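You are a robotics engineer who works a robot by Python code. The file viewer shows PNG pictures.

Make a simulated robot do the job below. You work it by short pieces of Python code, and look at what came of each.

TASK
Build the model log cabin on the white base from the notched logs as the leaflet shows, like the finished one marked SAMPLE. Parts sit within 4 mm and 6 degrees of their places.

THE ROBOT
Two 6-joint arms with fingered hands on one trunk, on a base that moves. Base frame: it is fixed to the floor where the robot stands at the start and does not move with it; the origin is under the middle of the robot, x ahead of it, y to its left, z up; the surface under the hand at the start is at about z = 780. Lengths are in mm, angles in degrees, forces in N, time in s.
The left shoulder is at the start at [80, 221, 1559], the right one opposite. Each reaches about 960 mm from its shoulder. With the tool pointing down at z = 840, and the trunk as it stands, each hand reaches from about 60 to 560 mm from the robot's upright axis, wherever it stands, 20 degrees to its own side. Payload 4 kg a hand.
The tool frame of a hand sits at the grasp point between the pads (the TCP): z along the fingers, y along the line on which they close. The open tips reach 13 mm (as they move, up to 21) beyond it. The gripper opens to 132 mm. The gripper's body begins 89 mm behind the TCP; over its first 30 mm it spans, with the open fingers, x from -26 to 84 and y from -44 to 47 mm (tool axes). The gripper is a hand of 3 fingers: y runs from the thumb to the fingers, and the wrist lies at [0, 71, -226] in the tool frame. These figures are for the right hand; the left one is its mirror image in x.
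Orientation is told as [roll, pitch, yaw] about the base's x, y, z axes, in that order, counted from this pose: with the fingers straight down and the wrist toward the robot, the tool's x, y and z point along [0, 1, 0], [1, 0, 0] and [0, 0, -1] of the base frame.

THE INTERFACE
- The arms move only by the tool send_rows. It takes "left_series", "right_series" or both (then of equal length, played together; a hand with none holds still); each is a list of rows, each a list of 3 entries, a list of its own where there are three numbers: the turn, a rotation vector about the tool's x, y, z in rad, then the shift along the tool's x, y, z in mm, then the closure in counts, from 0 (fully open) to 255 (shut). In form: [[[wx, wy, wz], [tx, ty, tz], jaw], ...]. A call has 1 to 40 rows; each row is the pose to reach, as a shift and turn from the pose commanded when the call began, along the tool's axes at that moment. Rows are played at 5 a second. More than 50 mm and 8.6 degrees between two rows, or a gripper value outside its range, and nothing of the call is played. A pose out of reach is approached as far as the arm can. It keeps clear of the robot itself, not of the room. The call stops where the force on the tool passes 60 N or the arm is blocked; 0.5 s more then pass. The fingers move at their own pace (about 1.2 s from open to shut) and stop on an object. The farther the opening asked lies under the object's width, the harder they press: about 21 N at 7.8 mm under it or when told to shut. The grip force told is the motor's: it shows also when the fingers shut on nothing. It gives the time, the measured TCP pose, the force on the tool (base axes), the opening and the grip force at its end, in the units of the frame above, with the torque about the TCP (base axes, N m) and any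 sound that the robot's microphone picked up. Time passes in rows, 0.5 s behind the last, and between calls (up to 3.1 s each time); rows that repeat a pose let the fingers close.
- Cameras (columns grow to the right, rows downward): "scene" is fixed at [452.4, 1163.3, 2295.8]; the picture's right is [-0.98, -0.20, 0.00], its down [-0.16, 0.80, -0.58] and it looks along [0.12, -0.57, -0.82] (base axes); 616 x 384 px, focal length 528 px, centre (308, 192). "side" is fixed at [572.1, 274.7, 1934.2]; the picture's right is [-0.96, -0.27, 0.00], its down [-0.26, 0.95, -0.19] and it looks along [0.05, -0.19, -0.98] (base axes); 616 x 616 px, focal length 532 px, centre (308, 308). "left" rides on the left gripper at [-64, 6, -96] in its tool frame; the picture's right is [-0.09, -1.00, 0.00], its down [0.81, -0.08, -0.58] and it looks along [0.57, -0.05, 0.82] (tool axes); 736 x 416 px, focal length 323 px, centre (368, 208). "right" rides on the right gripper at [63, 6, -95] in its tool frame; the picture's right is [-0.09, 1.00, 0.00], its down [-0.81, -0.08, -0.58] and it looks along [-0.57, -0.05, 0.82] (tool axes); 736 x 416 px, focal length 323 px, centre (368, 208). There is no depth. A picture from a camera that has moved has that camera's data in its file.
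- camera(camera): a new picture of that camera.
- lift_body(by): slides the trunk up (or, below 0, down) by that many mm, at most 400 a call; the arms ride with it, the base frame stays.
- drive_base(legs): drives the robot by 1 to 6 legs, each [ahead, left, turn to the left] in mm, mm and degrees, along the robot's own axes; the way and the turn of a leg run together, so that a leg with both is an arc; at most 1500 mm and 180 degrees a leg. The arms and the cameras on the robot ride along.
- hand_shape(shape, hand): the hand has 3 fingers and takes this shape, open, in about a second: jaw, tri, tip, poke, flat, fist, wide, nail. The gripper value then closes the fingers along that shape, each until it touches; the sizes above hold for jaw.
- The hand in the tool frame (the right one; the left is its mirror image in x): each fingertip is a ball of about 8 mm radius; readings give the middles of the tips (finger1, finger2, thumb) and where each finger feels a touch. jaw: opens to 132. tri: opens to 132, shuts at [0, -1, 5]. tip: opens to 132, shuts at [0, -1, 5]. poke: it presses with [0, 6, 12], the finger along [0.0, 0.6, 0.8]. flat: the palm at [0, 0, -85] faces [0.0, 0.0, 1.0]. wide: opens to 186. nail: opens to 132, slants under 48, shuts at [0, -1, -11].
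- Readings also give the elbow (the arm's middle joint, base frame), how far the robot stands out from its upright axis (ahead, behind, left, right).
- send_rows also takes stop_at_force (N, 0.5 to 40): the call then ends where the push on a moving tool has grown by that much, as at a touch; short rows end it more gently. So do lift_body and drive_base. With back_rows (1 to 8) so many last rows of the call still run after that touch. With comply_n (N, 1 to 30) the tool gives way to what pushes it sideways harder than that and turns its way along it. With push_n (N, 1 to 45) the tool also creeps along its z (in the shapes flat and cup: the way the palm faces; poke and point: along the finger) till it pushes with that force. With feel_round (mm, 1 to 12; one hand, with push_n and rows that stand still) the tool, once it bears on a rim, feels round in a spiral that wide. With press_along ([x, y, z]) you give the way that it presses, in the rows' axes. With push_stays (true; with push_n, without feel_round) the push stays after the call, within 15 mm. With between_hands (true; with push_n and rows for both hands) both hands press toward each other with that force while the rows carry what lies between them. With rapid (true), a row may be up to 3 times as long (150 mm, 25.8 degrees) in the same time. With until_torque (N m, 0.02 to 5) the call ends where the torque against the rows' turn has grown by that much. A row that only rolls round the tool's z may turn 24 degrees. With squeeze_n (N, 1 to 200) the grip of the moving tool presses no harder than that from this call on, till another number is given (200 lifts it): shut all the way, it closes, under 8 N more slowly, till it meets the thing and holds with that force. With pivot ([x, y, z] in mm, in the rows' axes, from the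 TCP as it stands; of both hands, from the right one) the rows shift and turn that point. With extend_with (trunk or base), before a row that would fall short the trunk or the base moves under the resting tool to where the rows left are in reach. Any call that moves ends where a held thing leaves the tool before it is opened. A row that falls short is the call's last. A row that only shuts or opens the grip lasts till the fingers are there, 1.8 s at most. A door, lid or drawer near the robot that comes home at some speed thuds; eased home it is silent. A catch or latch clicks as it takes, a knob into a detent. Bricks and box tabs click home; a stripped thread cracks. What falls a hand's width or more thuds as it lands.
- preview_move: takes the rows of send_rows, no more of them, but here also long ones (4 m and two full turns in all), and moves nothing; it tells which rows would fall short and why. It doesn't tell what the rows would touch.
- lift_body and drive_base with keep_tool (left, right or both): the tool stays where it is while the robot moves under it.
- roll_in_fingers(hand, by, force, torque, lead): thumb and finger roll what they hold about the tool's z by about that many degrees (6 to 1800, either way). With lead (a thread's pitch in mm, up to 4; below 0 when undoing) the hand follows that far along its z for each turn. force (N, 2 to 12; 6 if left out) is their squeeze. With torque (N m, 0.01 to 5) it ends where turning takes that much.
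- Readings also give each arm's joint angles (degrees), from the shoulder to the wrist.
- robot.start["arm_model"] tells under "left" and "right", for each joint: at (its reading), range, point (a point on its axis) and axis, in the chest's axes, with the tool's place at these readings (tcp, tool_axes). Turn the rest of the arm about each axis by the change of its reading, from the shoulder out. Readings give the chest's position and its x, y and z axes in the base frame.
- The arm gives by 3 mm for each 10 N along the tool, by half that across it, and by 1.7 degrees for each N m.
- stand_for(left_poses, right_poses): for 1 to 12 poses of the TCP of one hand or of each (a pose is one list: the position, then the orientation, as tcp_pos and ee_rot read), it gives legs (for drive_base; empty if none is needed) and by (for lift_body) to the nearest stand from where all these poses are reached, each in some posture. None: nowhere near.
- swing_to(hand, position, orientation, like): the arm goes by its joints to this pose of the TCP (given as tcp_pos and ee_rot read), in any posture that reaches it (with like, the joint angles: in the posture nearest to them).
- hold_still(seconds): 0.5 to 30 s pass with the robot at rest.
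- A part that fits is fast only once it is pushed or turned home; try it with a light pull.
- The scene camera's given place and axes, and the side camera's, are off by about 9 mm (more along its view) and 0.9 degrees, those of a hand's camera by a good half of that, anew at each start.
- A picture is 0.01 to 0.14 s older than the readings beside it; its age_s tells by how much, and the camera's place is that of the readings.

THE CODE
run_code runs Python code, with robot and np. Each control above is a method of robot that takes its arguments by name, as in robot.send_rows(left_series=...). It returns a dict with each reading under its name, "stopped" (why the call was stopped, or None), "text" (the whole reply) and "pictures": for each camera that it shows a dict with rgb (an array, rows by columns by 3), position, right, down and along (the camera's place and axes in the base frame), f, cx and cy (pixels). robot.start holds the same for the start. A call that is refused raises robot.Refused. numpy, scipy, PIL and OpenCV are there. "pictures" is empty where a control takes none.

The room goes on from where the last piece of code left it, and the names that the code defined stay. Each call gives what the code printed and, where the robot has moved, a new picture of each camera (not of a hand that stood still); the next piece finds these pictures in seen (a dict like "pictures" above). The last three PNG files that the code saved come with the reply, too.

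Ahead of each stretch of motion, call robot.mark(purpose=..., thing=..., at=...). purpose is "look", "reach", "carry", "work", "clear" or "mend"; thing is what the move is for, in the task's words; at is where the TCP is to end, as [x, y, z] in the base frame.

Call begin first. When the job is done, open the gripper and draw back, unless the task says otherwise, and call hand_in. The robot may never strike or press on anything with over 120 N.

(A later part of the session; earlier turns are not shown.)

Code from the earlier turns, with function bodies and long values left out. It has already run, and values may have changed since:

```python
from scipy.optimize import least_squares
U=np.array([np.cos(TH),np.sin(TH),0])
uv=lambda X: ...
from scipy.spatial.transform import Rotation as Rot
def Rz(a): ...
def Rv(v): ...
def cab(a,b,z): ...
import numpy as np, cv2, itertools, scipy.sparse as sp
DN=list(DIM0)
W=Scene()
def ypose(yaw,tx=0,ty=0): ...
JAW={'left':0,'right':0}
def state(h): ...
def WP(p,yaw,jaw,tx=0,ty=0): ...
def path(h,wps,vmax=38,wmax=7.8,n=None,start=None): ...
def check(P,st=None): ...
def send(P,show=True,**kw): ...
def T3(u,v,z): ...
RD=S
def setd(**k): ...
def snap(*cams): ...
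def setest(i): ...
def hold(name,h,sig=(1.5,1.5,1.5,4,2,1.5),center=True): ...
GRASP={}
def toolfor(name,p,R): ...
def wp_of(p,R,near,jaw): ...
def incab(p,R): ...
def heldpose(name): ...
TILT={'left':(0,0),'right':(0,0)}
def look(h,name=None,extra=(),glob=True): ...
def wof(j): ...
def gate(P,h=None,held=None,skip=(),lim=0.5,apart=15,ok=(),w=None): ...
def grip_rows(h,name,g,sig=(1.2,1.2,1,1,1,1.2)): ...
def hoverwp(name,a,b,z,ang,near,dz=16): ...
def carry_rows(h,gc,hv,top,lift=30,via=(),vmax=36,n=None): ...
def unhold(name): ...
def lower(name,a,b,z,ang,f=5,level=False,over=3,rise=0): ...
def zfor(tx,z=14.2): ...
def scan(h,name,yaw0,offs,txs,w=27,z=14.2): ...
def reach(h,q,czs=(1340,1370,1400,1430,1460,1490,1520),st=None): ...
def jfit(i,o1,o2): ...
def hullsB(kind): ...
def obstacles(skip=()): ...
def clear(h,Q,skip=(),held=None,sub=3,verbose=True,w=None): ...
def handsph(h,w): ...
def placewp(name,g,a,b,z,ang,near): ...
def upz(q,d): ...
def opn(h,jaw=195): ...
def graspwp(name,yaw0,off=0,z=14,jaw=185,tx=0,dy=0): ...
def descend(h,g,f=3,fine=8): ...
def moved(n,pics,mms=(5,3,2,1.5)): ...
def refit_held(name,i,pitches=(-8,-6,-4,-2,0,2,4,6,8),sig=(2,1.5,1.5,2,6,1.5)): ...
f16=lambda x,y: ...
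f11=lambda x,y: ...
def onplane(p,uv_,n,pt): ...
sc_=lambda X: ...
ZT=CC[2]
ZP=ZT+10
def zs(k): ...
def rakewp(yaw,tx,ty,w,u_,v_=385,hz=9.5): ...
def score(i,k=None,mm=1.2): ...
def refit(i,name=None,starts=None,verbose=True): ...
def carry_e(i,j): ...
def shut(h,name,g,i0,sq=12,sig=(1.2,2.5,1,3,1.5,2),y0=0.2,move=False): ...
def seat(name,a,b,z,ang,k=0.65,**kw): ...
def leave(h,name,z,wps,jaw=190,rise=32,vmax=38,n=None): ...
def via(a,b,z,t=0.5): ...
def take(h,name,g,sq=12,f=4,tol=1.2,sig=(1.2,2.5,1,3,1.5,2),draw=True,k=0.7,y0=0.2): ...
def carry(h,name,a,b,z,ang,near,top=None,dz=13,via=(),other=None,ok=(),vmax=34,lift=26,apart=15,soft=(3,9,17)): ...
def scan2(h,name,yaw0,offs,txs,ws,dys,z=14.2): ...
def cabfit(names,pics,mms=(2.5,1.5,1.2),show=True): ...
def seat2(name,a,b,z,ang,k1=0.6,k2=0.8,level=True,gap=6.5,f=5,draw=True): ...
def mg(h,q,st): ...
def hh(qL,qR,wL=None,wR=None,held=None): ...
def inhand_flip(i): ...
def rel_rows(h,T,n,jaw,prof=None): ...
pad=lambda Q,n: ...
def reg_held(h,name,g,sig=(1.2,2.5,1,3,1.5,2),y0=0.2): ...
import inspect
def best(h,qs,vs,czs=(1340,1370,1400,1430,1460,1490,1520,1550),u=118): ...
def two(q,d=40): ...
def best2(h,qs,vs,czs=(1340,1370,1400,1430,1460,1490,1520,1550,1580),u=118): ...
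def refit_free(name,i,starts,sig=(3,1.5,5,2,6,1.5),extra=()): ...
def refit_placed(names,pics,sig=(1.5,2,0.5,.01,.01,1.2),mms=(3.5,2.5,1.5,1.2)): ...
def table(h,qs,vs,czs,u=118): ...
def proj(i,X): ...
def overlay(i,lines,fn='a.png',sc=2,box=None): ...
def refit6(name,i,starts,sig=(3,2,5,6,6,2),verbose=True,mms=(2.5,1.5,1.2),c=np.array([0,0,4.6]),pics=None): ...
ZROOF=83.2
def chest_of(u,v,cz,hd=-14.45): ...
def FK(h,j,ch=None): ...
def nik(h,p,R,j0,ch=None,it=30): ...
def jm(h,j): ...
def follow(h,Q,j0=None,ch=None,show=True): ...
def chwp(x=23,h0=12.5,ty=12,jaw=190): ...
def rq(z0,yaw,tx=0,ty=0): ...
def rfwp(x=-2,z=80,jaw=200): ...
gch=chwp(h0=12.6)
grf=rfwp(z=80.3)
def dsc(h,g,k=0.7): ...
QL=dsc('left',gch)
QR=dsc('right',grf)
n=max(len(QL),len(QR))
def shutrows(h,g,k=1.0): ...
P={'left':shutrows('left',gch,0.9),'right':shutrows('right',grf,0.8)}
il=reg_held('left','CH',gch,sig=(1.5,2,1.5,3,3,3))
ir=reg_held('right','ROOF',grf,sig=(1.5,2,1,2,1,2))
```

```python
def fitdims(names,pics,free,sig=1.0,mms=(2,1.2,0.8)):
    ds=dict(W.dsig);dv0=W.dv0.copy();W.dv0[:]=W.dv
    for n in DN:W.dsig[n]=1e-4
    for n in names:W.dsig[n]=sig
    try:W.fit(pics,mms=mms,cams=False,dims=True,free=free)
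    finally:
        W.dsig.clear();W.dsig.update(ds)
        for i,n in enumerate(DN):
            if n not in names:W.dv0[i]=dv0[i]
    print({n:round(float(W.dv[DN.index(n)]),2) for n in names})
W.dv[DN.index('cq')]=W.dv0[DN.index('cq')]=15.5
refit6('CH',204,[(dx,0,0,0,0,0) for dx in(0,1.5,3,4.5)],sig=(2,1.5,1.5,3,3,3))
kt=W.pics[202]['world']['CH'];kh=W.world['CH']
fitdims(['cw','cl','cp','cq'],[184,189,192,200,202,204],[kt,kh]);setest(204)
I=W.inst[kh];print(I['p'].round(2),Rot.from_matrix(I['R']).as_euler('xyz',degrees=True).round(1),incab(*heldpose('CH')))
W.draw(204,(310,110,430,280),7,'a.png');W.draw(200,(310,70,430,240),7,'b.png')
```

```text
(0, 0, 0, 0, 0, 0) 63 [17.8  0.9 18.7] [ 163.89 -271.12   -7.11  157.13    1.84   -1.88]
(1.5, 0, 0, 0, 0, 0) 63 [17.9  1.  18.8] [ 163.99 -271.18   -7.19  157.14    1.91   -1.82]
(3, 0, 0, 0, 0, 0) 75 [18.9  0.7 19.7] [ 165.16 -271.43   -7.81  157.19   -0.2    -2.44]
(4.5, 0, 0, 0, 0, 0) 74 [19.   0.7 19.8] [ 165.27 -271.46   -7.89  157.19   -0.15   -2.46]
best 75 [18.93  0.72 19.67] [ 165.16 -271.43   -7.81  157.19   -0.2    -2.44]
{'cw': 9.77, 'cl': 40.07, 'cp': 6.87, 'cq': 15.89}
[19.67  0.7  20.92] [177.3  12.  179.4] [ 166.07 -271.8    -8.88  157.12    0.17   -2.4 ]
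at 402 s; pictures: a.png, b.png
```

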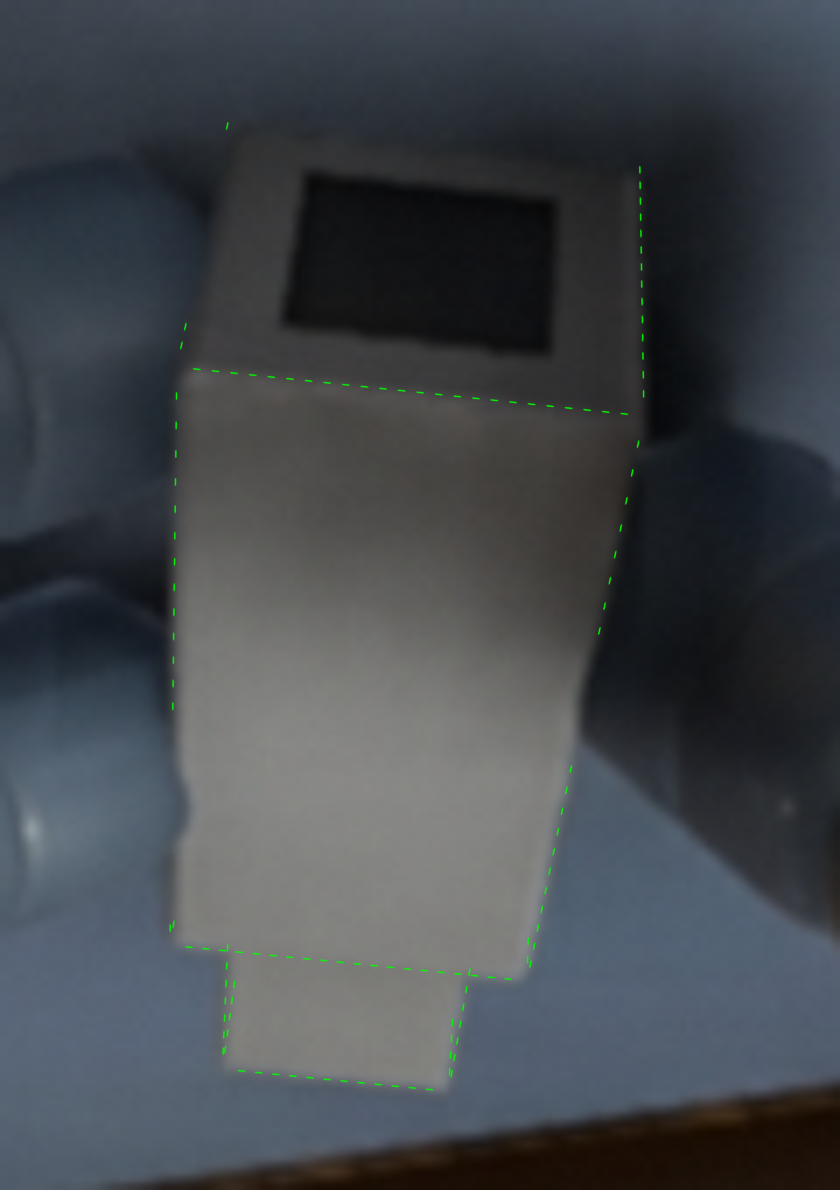

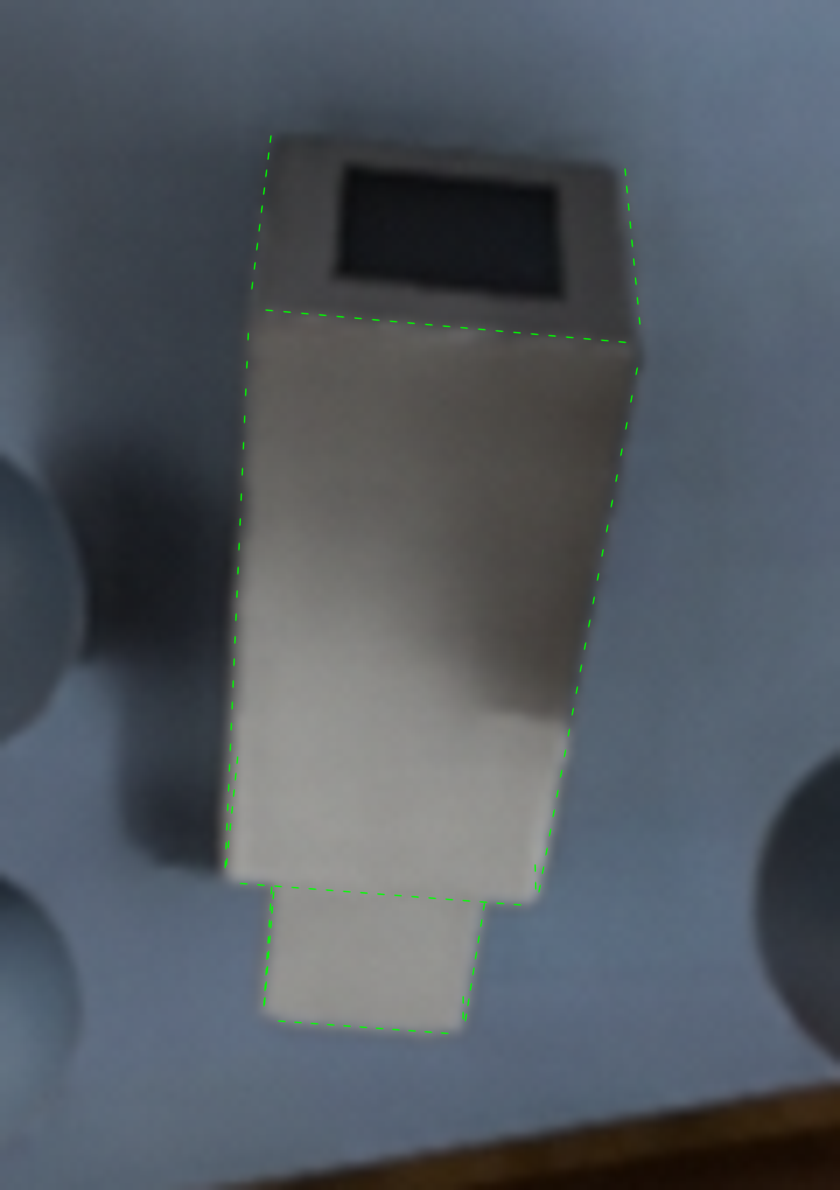

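```python
def jpath(h,j0,j1,ch=None,wmax=7.5,vmax=36,jaw=255,near=0):
    ts=np.linspace(0,1,201);T=[FK(h,j0+(j1-j0)*t,ch) for t in ts]
    d=np.array([max(np.linalg.norm(b[0]-a[0])/vmax,np.degrees(Rot.from_matrix(b[1]@a[1].T).magnitude())/wmax) for a,b in zip(T[:-1],T[1:])]);S=np.r_[0,np.cumsum(d)]
    n=int(np.ceil(S[-1]))+1;w=np.ones(n);w[0]=w[-1]=0.5;tt=np.interp(np.cumsum(w)/w.sum()*S[-1],S,ts);Q=[]
    for t in tt:
        p,R=FK(h,j0+(j1-j0)*t,ch);q=wp_of(p,R,near,jaw);near=q[3];Q.append(q)
    return np.array(Q)
gc=opn('left',255);preL=np.array([upz(gc,d) for d in (3,9,19,38,62)]);preL[:,:3]-=np.array([0,0,1,5,14])[:,None]*U
j0=follow('left',preL,show=False)[-1]
B=WP(T3(625,-148+330,915),76.6,255,0,-78);j1,e=nik('left',B[:3],ypose(*B[3:6]),[36,-19,0,102,82,-75,3],it=80);print(j0.round(),j1.round(),e)
QJ=jpath('left',j0,j1,near=-127)
print(np.c_[[uv(q[:3]) for q in QJ],QJ[:,3:6]].round(0))
QL=np.vstack([preL,QJ]);clear('left',QL,held='CH')
```

```text
[   5.   26.    0.   74.  -31.  -72. -111.] [ 41. -16.   0. 103.  81. -80.   6.] 2.7293661544049606e-09
[[ 804.  168.  863. -125.   -3.   14.]
 [ 799.  162.  855. -121.   -8.   18.]
 [ 794.  156.  848. -117.  -13.   21.]
 [ 789.  151.  843. -113.  -18.   24.]
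 [ 785.  146.  840. -110.  -24.   26.]
 [ 780.  142.  838. -106.  -29.   27.]
 [ 776.  139.  838. -101.  -35.   29.]
 [ 772.  137.  839.  -97.  -41.   29.]
 [ 768.  135.  840.  -92.  -46.   28.]
 [ 763.  135.  843.  -86.  -52.   27.]
 [ 758.  135.  846.  -78.  -57.   24.]
 [ 753.  137.  850.  -68.  -62.   18.]
 [ 748.  139.  853.  -56.  -67.    9.]
 [ 742.  142.  858.  -38.  -70.   -5.]
 [ 736.  145.  862.  -17.  -71.  -22.]
 [ 730.  149.  866.    4.  -70.  -39.]
 [ 723.  153.  870.   21.  -67.  -53.]
 [ 715.  157.  874.   34.  -62.  -63.]
 [ 707.  161.  878.   43.  -57.  -69.]
 [ 699.  165.  882.   51.  -51.  -73.]
 [ 690.  169.  886.   56.  -45.  -76.]
 [ 681.  173.  890.   61.  -38.  -78.]
 [ 671.  176.  894.   65.  -31.  -78.]
 [ 661.  178.  898.   68.  -25.  -79.]
 [ 651.  180.  903.   71.  -18.  -79.]
 [ 641.  182.  907.   73.  -11.  -79.]
 [ 630.  182.  912.   76.   -4.  -78.]
 [ 625.  182.  915.   77.   -0.  -78.]]
clear [('*table', 4.0, 0.0), ('table', 5.2, 0.0)]
at 402 s; pictures: none, as the robot has not moved
```

```python
gr=opn('right',255);preR=np.array([upz(gr,d) for d in (1.5,4,8,14,22)])
P={'left':preL,'right':preR};check(P)
robot.mark(purpose='carry',thing='roof (and chimney, picked up early)',at=[float(x) for x in cab(-2,0,ZP+ZROOF+80)])
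r=send(P)
il=look('left','CH');ir=look('right','ROOF');print(round(score(il[0],W.world['CH'])),round(score(ir[0],W.world['ROOF'])))
W.draw(il[0],(200,50,560,300),4,'a.png');W.draw(ir[0],None,2,'b.png')
```

```text
rows 5 arms apart 155 {'left': (np.float64(32.3), 0, 6, [5.0, 25.0, 75.0, 31.0, -72.0, 111.0]), 'right': (np.float64(16.8), 4, 1, [29.0, 7.0, 106.0, -17.0, -76.0, -155.0])}
t 403.5 stopped: None chest [82.2, -175.4, 1391.0] base [81.1, -173.9, -14.4]
  left [822.3, -34.1, 867.8] [12.1, -0.1, -126.9] F [0.4, 1.1, 0.0] w 14.1 gf 12.9 j [5.5, 24.7, 0.0, 75.9, -30.9, -72.5, -111.7]
  right [572.6, -321.6, 891.5] [-0.1, 0.0, 168.1] F [0.9, 0.4, -1.8] w 9.4 gf 13.3 j [-28.7, 6.4, 0.0, 106.3, -17.0, -76.2, -155.2]
  * ['left_touch: [[-9.9, 11.4, 4.0], -, [-1.4, -6.9, 3.1]]', 'right_touch: [[11.4, 6.2, 5.5], [-10.9, 6.7, 5.1], [1.1, -6.1, 3.8]]', "left joints allow a turn about the tool's z of: [50.0, -290.0]", "right joints allow a turn about the tool's z of: [70.0, -10.0]"]
pic [206] e [0. 0. 0. 0. 0. 0.]
CH in hand [20.81  2.53 20.19] cabin [ 150.72 -272.97   53.22  153.45    1.34   -3.89]
pic [207] e [0. 0. 0. 0. 0. 0.]
ROOF in hand [-3.34 -2.22 81.82] cabin [ -45.82 -594.09   10.48   91.18   -0.89   -1.7 ]
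6 131
at 403 s; pictures: scene, right, left, side, a.png, b.png
```

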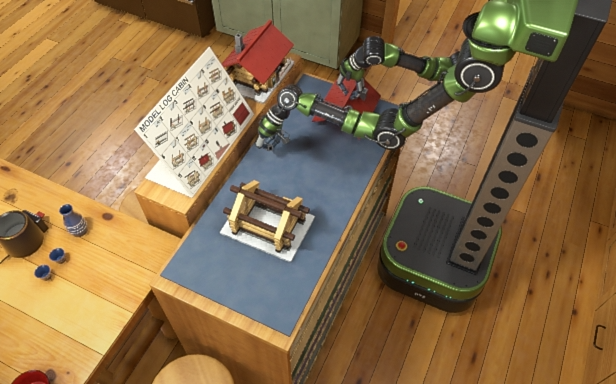

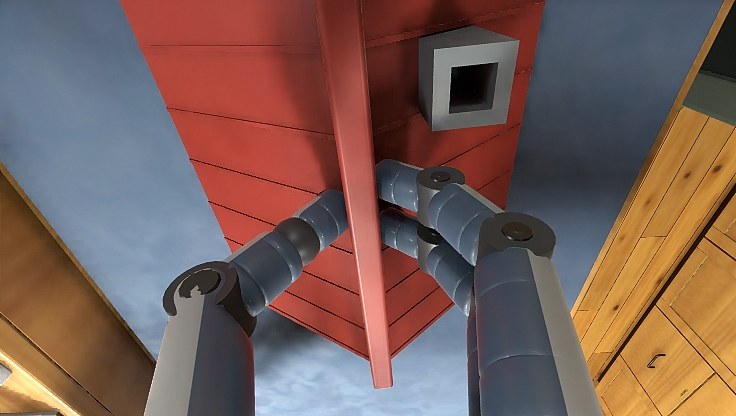

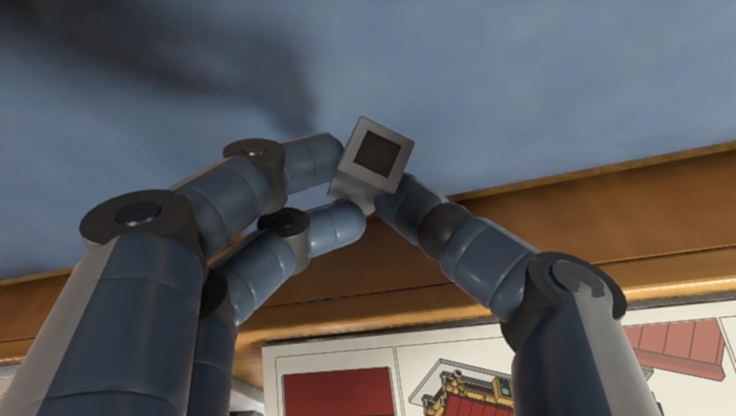

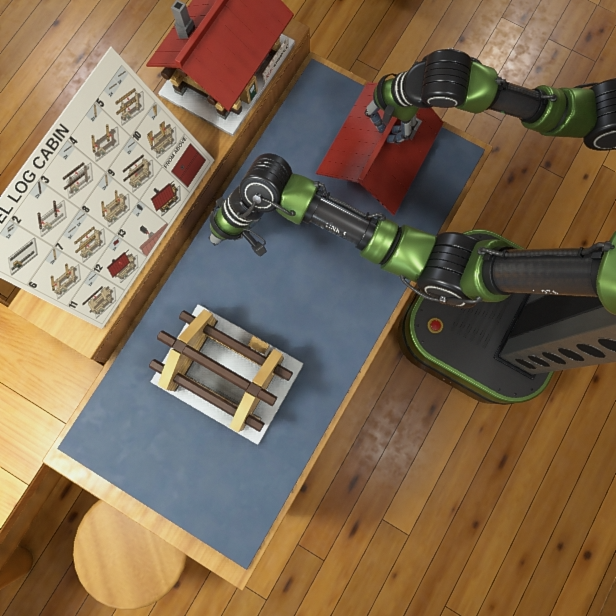

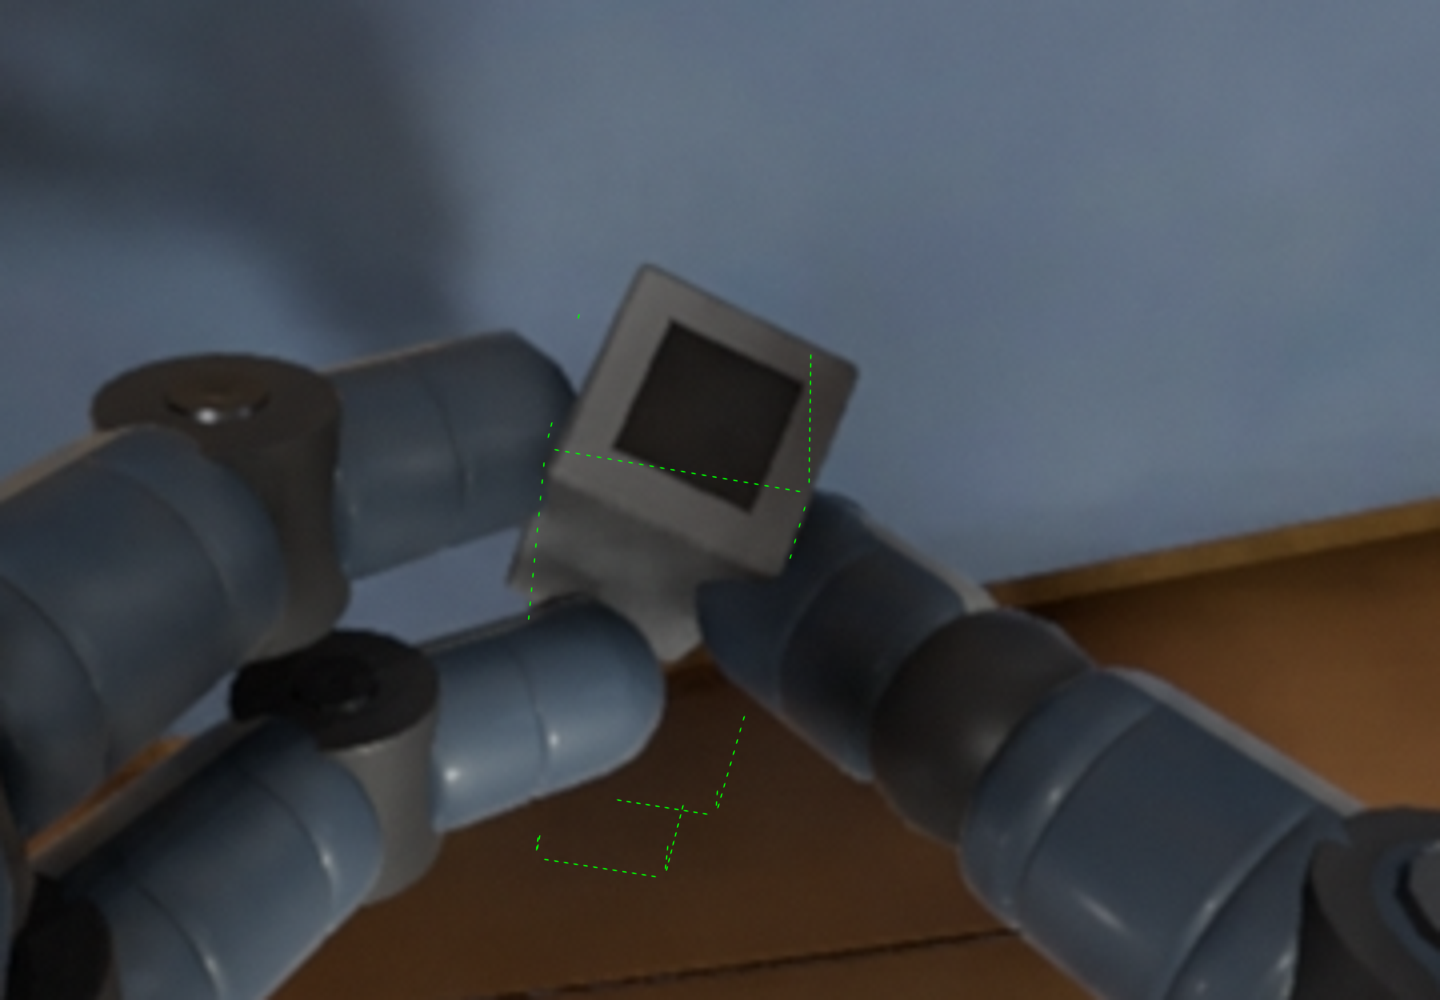

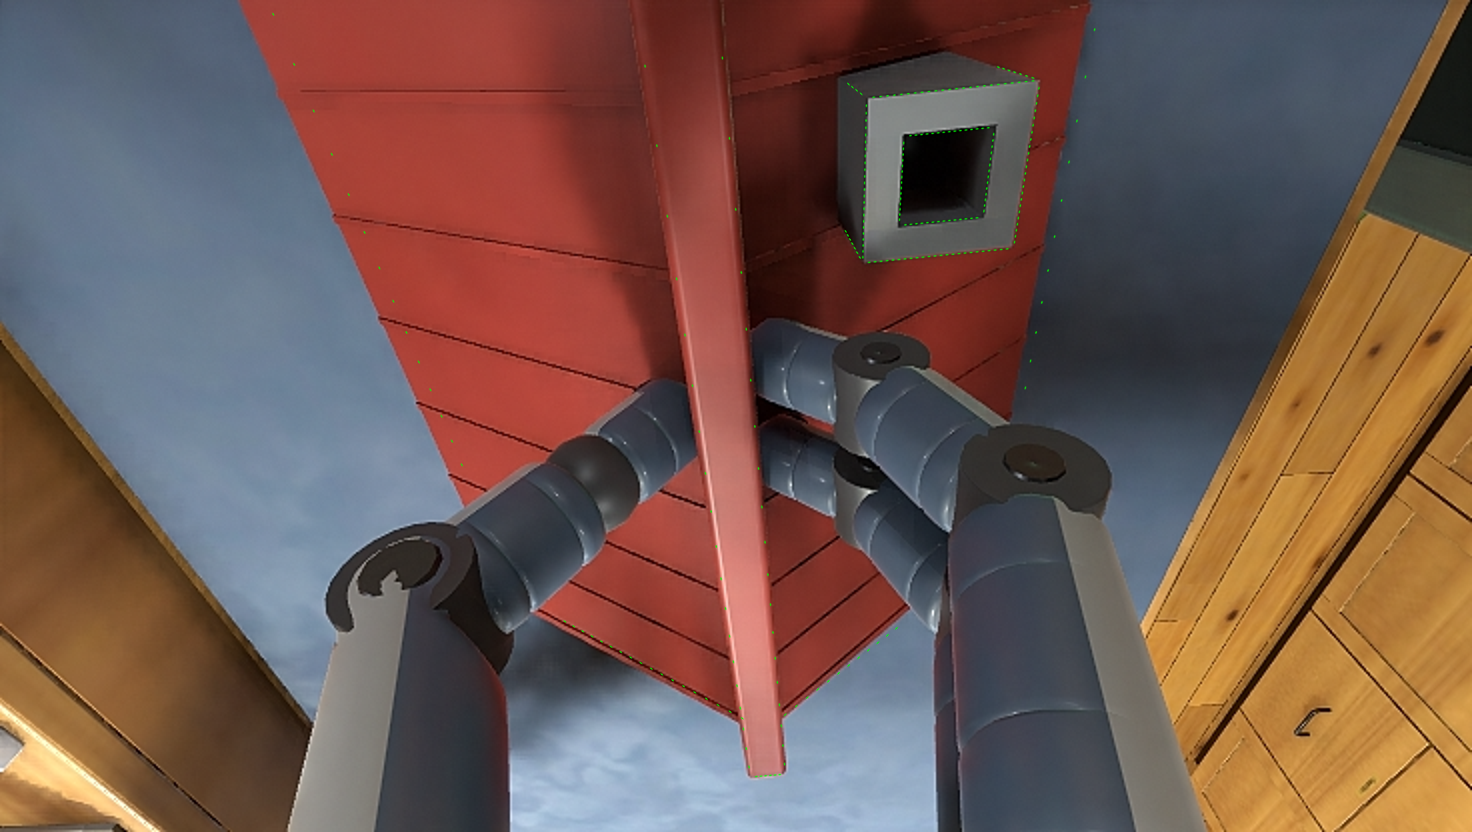

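```python
refit6('ROOF',207,[(0,0,0,rx,0,0) for rx in(-4,-2,2,4)],sig=(2,3,2,5,2,2),verbose=False)
q=W.pics[206];o,Rc=W.campose(q)[:2];pt_,Rt=W.tool(q,'left')
cw=9.77
px=np.array([[645,262],[860,367],[778,577],[548,470],[505,582],[668,662]])/4+[200,50]-0.375
X=np.array([[40,-cw,0],[40,cw,0],[40,cw,2*cw],[40,-cw,2*cw],[0,-cw,2*cw],[0,cw,2*cw]])
I=W.inst[W.world['CH']]
best_=None
for sgn in(1,-1):
    Xs=X*[1,sgn,1]
    def res(x):
        R=Rv(x[3:])@I['R'];P_=pt_+(x[:3]+(Xs-[23,0,cw])@R.T)@Rt.T;return (proj(206,P_)-px).ravel()
    s_=least_squares(res,[0,0,5,0,-0.7,0]);print(sgn,s_.cost.round(1),s_.x[:3].round(1),np.degrees(s_.x[3:]).round(1))
    if best_ is None or s_.cost<best_.cost:best_=s_
x=best_.x;R=Rv(x[3:])@I['R'];W.add('CH','C',x[:3]-R@[23,0,cw],R,mode='held',hand='left',sig=(2,2,3,4,4,4));W.pics[206]['world']['CH']=W.world['CH']
W.fit([206],mms=(1.5,1.2),cams=False,dims=False,free=[W.world['CH']]);setest(206)
I=W.inst[W.world['CH']];p,R=heldpose('CH');print(I['p'].round(1),I['R'].round(2),R.round(2),incab(p,R))
W.draw(206,(300,100,440,260),7,'a.png');print(RD['left_fingertips'])
```

```text
best 155 [-2.31 -5.57 80.5 ] [ -42.45 -595.04   11.81   90.79   -0.36   -4.05]
1 231.6 [-7.8  0.6 11.5] [-120.3  -40.4  128.2]
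-1 0.6 [-2.7  1.6 15. ] [ 10.9 -31.3  11.5]
[ 6.8  1.9 35.9] [[-0.71 -0.31  0.63]
 [-0.14  0.94  0.31]
 [-0.69  0.13 -0.71]] [[-0.59 -0.79  0.18]
 [ 0.62 -0.58 -0.53]
 [ 0.52 -0.2   0.83]] [ 141.38 -268.26   34.94  147.01  -31.46  -13.25]
[[-12.9, 17.6, 5.1], [12.4, 7.6, 2.6], [0.3, -9.9, 1.8]]
at 403 s; pictures: a.png
```

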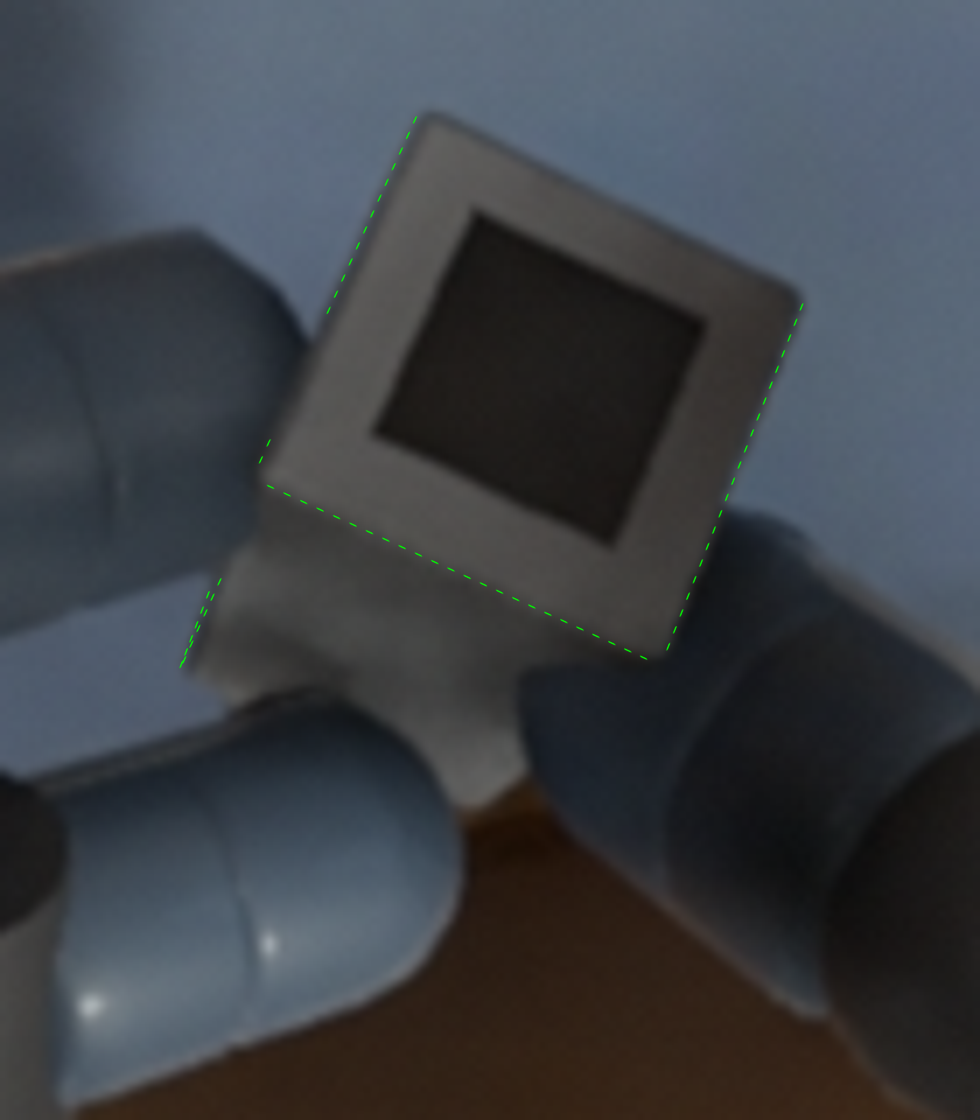

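```python
Rn=Rz(141)@Rv(np.radians([0,-10,0]));print(Rn.round(2))
pn=T3(785,160,ZT+1.0);pt_,Rt=toolfor('CH',pn,Rn);gd=wp_of(pt_,Rt,-127,255);print(gd.round(1))
s=opn('left',255);m=s+(gd-s)*0.8;m[2]=gd[2]+18
Q=path('left',[m,upz(gd,6)],start=s,vmax=14,wmax=5);Q=np.vstack([Q,upz(gd,3),upz(gd,1),gd]);print(Q.round(1))
P={'left':Q};check(P);clear('left',Q,held='CH',w=12);clear('left',Q[-1:],w=40)
robot.mark(purpose='mend',thing='chimney (slipped in the fingers; lay down and grip anew)',at=[float(x) for x in gd[:3]])
r=send(P,stop_at_force=4)
il=look('left','CH');print(round(score(il[0],W.world['CH'])));W.draw(il[0],(200,50,560,300),4,'a.png')
```

```text
[[-0.77 -0.63  0.13]
 [ 0.62 -0.78 -0.11]
 [ 0.17  0.    0.98]]
[ 783.   -21.3  815.7 -117.4  -16.4   31.   255. ]
[[ 819.2  -33.2  865.2 -126.1   -1.5   13.7  255. ]
 [ 812.6  -31.   859.2 -124.5   -4.2   16.8  255. ]
 [ 806.   -28.9  852.3 -122.9   -6.9   20.   255. ]
 [ 799.4  -26.7  844.5 -121.4   -9.6   23.1  255. ]
 [ 792.8  -24.5  836.2 -119.8  -12.4   26.3  255. ]
 [ 786.2  -22.4  826.9 -118.2  -15.1   29.4  255. ]
 [ 783.   -21.3  821.7 -117.4  -16.4   31.   255. ]
 [ 783.   -21.3  818.7 -117.4  -16.4   31.   255. ]
 [ 783.   -21.3  816.7 -117.4  -16.4   31.   255. ]
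 [ 783.   -21.3  815.7 -117.4  -16.4   31.   255. ]]
rows 10 arms apart 162 {'left': (np.float64(43.0), 0, 3, [14.0, 13.0, 82.0, 13.0, -61.0, 99.0])}
clear [('*table', -0.5, 9.0), ('table', 10.6, 9.0)]
clear [('table', 6.6, 0.0)]
t 407.0 stopped: None chest [82.0, -175.2, 1391.0] base [81.1, -173.9, -14.4]
  left [782.7, -22.4, 815.9] [31.1, -16.0, -117.5] F [0.1, -0.9, -0.4] w 11.5 gf 12.8 j [14.3, 12.0, 0.0, 82.8, -13.5, -61.0, -99.1]
  right [572.8, -321.5, 891.4] [-0.1, 0.0, 168.1] F [-0.2, -0.1, -2.1] w 8.9 gf 13.5 j [-28.7, 6.5, 0.0, 106.2, -17.0, -76.2, -155.2]
  * ['left_touch: [[-8.8, 10.8, 3.9], -, [-1.0, -7.4, 2.9]]', 'right_touch: [[12.1, 5.0, 5.1], [-11.0, 5.7, 5.8], [-0.3, -6.8, 4.7]]', "left joints allow a turn about the tool's z of: [50.0, -300.0]"]
pic [208] e [0. 0. 0. 0. 0. 0.]
CH in hand [ 7.39  2.99 36.9 ] cabin [ 110.19 -274.37   -9.32  150.78   -8.85   -0.8 ]
25
at 407 s; pictures: scene, left, side, a.png
```

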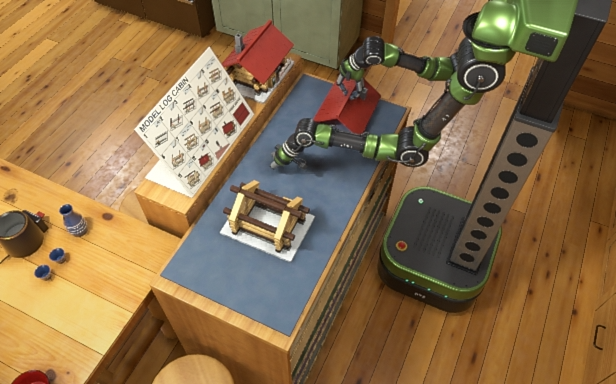

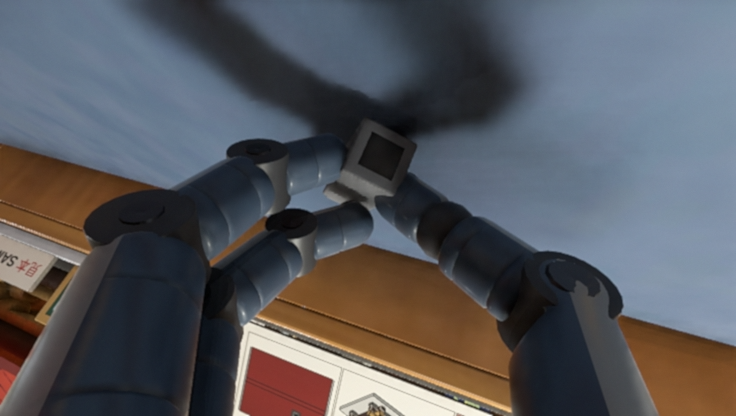

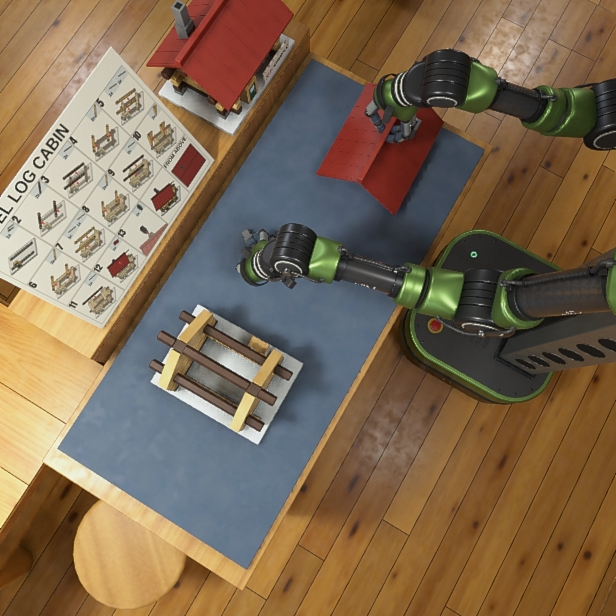

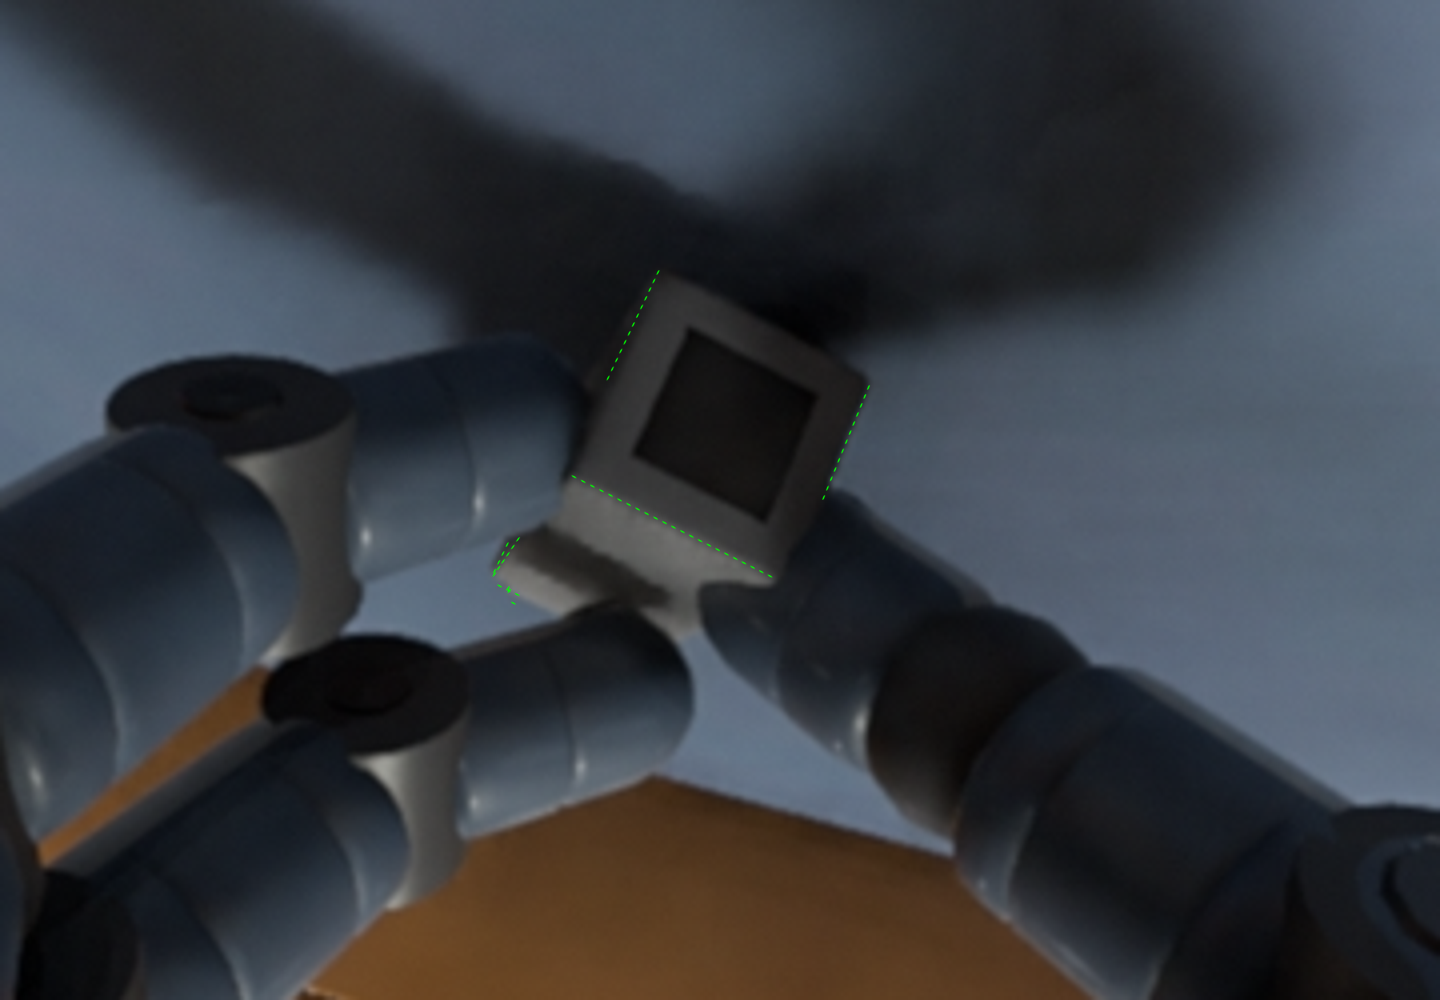

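```python
p,R=heldpose('CH');a=np.degrees(np.arctan2(R[1,0],R[0,0]));p[2]=ZT
W.add('CH','C',p,Rz(a),mode='free',sig=(4,4,.01,.01,.01,8))
g=chwp(h0=11,ty=5,jaw=182);o=opn('left',182)
Q=np.vstack([o[None],path('left',[upz(o,10),upz(g,26)],start=o,vmax=14,wmax=7.5)]);print(Q.round(1));clear('left',Q[1:])
r=send({'left':Q})
il=snap('left');W.draw(il[0],(200,50,560,300),4,'a.png',pts=True)
```

```text
[[ 783.2  -21.9  815.6 -117.4  -16.1   31.2  182. ]
 [ 783.2  -21.9  821.8 -117.4  -16.1   31.2  182. ]
 [ 783.3  -22.6  828.7 -119.4  -14.1   27.8  182. ]
 [ 783.4  -23.6  829.9 -122.3  -10.9   22.8  182. ]
 [ 783.5  -24.6  830.3 -125.3   -7.8   17.7  182. ]
 [ 783.6  -25.7  830.6 -128.2   -4.7   12.6  182. ]
 [ 783.7  -26.7  830.7 -131.1   -1.6    7.5  182. ]
 [ 783.7  -27.2  830.7 -132.6    0.     5.   182. ]]
clear [('CH', 10.0, 0.0), ('table', 13.2, 0.0)]
t 409.8 stopped: None chest [82.4, -175.6, 1391.0] base [81.1, -173.9, -14.4]
  left [782.3, -26.7, 831.3] [5.1, -0.3, -132.6] F [-0.4, -0.4, -0.1] w 37.9 gf 0.0 j [4.9, 21.0, 0.0, 76.0, -31.6, -71.8, -118.2]
  right [572.8, -321.8, 891.3] [-0.1, 0.0, 168.1] F [0.1, -1.2, -2.2] w 8.9 gf 13.4 j [-28.7, 6.4, 0.0, 106.3, -17.1, -76.2, -155.2]
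  * ['right_touch: [[12.2, 5.0, 4.6], [-11.3, 4.9, 4.7], [0.6, -7.7, 4.2]]', "left joints allow a turn about the tool's z of: [40.0, -300.0]"]
at 410 s; pictures: scene, left, side, a.png
```

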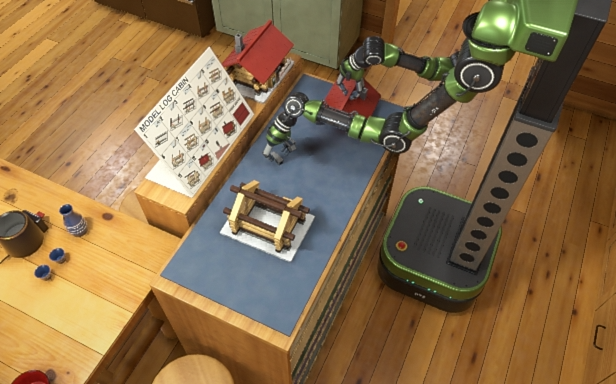

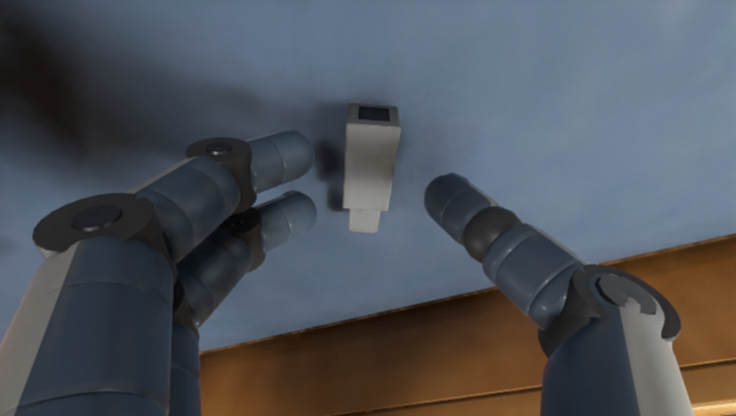

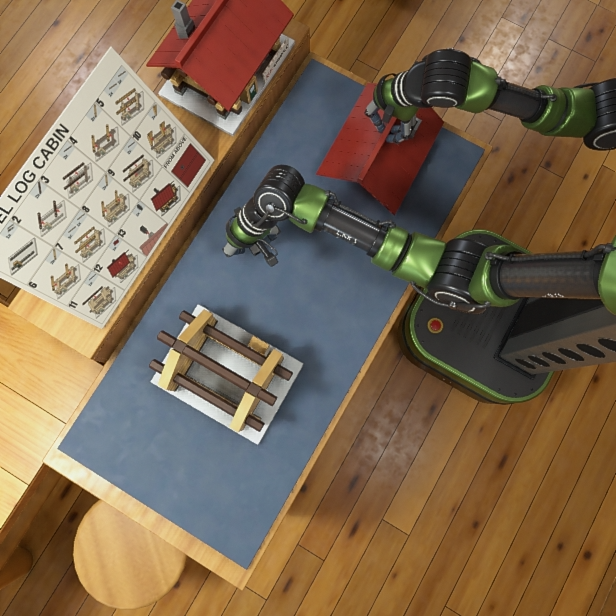

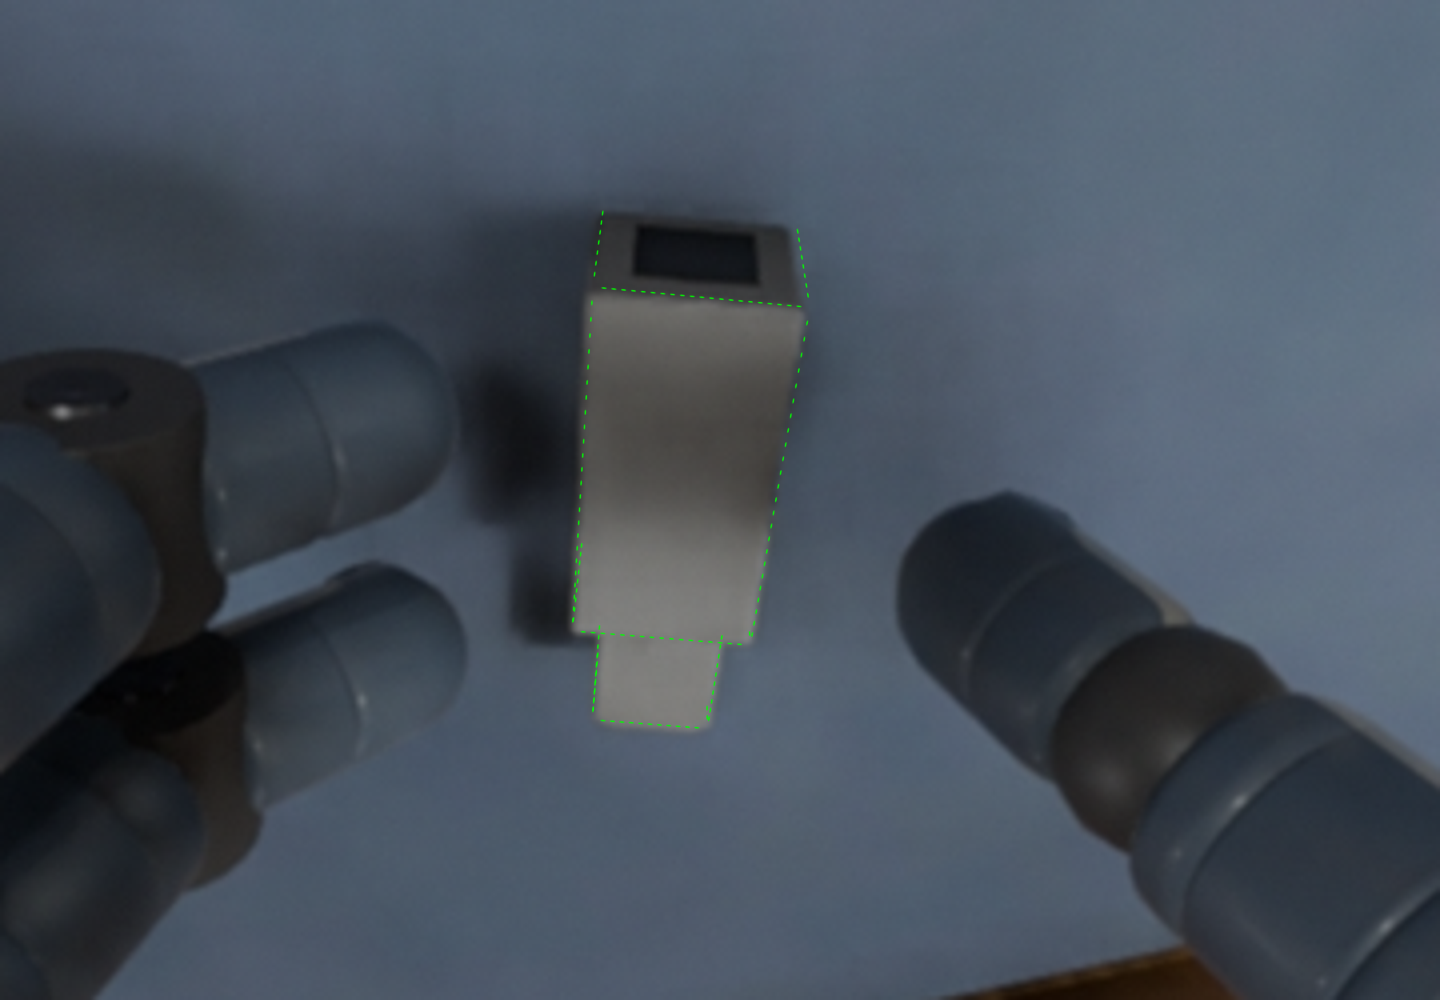

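```python
W.fit(il,mms=(3,2,1.2),cams=False,dims=False,free=[W.world['CH']]);setest(il[0]);print(W.pics[il[0]]['e'].round(2))
gch=chwp(x=22.5,h0=10.6,ty=4,jaw=190)
robot.mark(purpose='mend',thing='chimney (grip anew)',at=[float(x) for x in gch[:3]])
Q=dsc('left',gch,0.8);r=send({'left':Q},stop_at_force=4)
il=look('left');d=gch-state('left');print('left to go',d[:6].round(1))
r=send({'left':shutrows('left',gch,0.9)} if np.abs(d[:3]).max()>0.8 else {'left':shutrows('left',gch,0)[1:]},squeeze_n=8)
hold('CH','left',sig=(2,2,1.5,3,3,3));TILT['left']=tuple(gch[4:6]);il=snap('left');refit6('CH',il[0],[(dx,dy,0,0,0,0) for dx in(-2,0,2) for dy in(0,1)],sig=(2,2,1.5,3,3,3),verbose=False)
W.draw(il[0],(200,50,560,300),4,'a.png')
ir=look('right','ROOF')
```

```text
[-0.01  0.   -0.47  0.    0.   -0.  ]
left [  0.8  -0.8 -26.7   0.9   0.3  -1. ]
t 412.2 stopped: None chest [82.4, -175.5, 1391.0] base [81.1, -173.9, -14.4]
  left [785.5, -26.1, 804.6] [4.1, 0.1, -131.9] F [0.4, 0.1, 0.7] w 34.9 gf 0.0 j [4.3, 22.1, 0.0, 69.8, -33.9, -68.8, -114.4]
  right [572.8, -321.7, 891.3] [-0.1, 0.0, 168.1] F [-0.3, 1.0, -1.7] w 8.9 gf 12.5 j [-28.7, 6.4, 0.0, 106.2, -17.1, -76.2, -155.2]
  * ['right_touch: [[11.6, 5.2, 4.7], [-10.3, 4.8, 4.6], [-0.3, -7.4, 4.1]]', "left joints allow a turn about the tool's z of: [40.0, -100.0]"]
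pic [210] e [-0.74 -0.41 -0.87 -0.   -0.    0.01]
left to go [-0.9 -0.5  0.1  0.1 -0.1 -0.1]
t 413.8 stopped: None chest [82.5, -175.5, 1391.0] base [81.1, -173.9, -14.4]
  left [785.5, -26.2, 803.9] [4.1, 0.1, -131.9] F [0.3, 0.6, -0.1] w 17.9 gf 7.8 j [4.3, 22.0, 0.0, 70.0, -33.9, -68.8, -114.4]
  right [572.9, -321.7, 891.3] [-0.1, 0.0, 168.1] F [0.2, -0.7, -2.3] w 8.9 gf 12.9 j [-28.7, 6.4, 0.0, 106.2, -17.1, -76.2, -155.2]
  * ['left_touch: [[-10.5, 8.5, 5.1], [12.0, 10.4, 4.3], [0.7, -10.7, 4.0]]', 'right_touch: [[12.4, 5.1, 4.8], [-11.4, 4.7, 4.8], [-0.1, -6.9, 3.6]]', "left joints allow a turn about the tool's z of: [40.0, -100.0]"]
best 100 [21.77  0.18 16.17] [ 111.32 -272.93  -10.01  149.49   -0.17   -1.49]
pic [212] e [0. 0. 0. 0. 0. 0.]
ROOF in hand [-2.26 -4.28 80.89] cabin [ -43.5  -595.11   11.21   90.94   -0.23   -2.71]
at 414 s; pictures: scene, left, side, a.png
```

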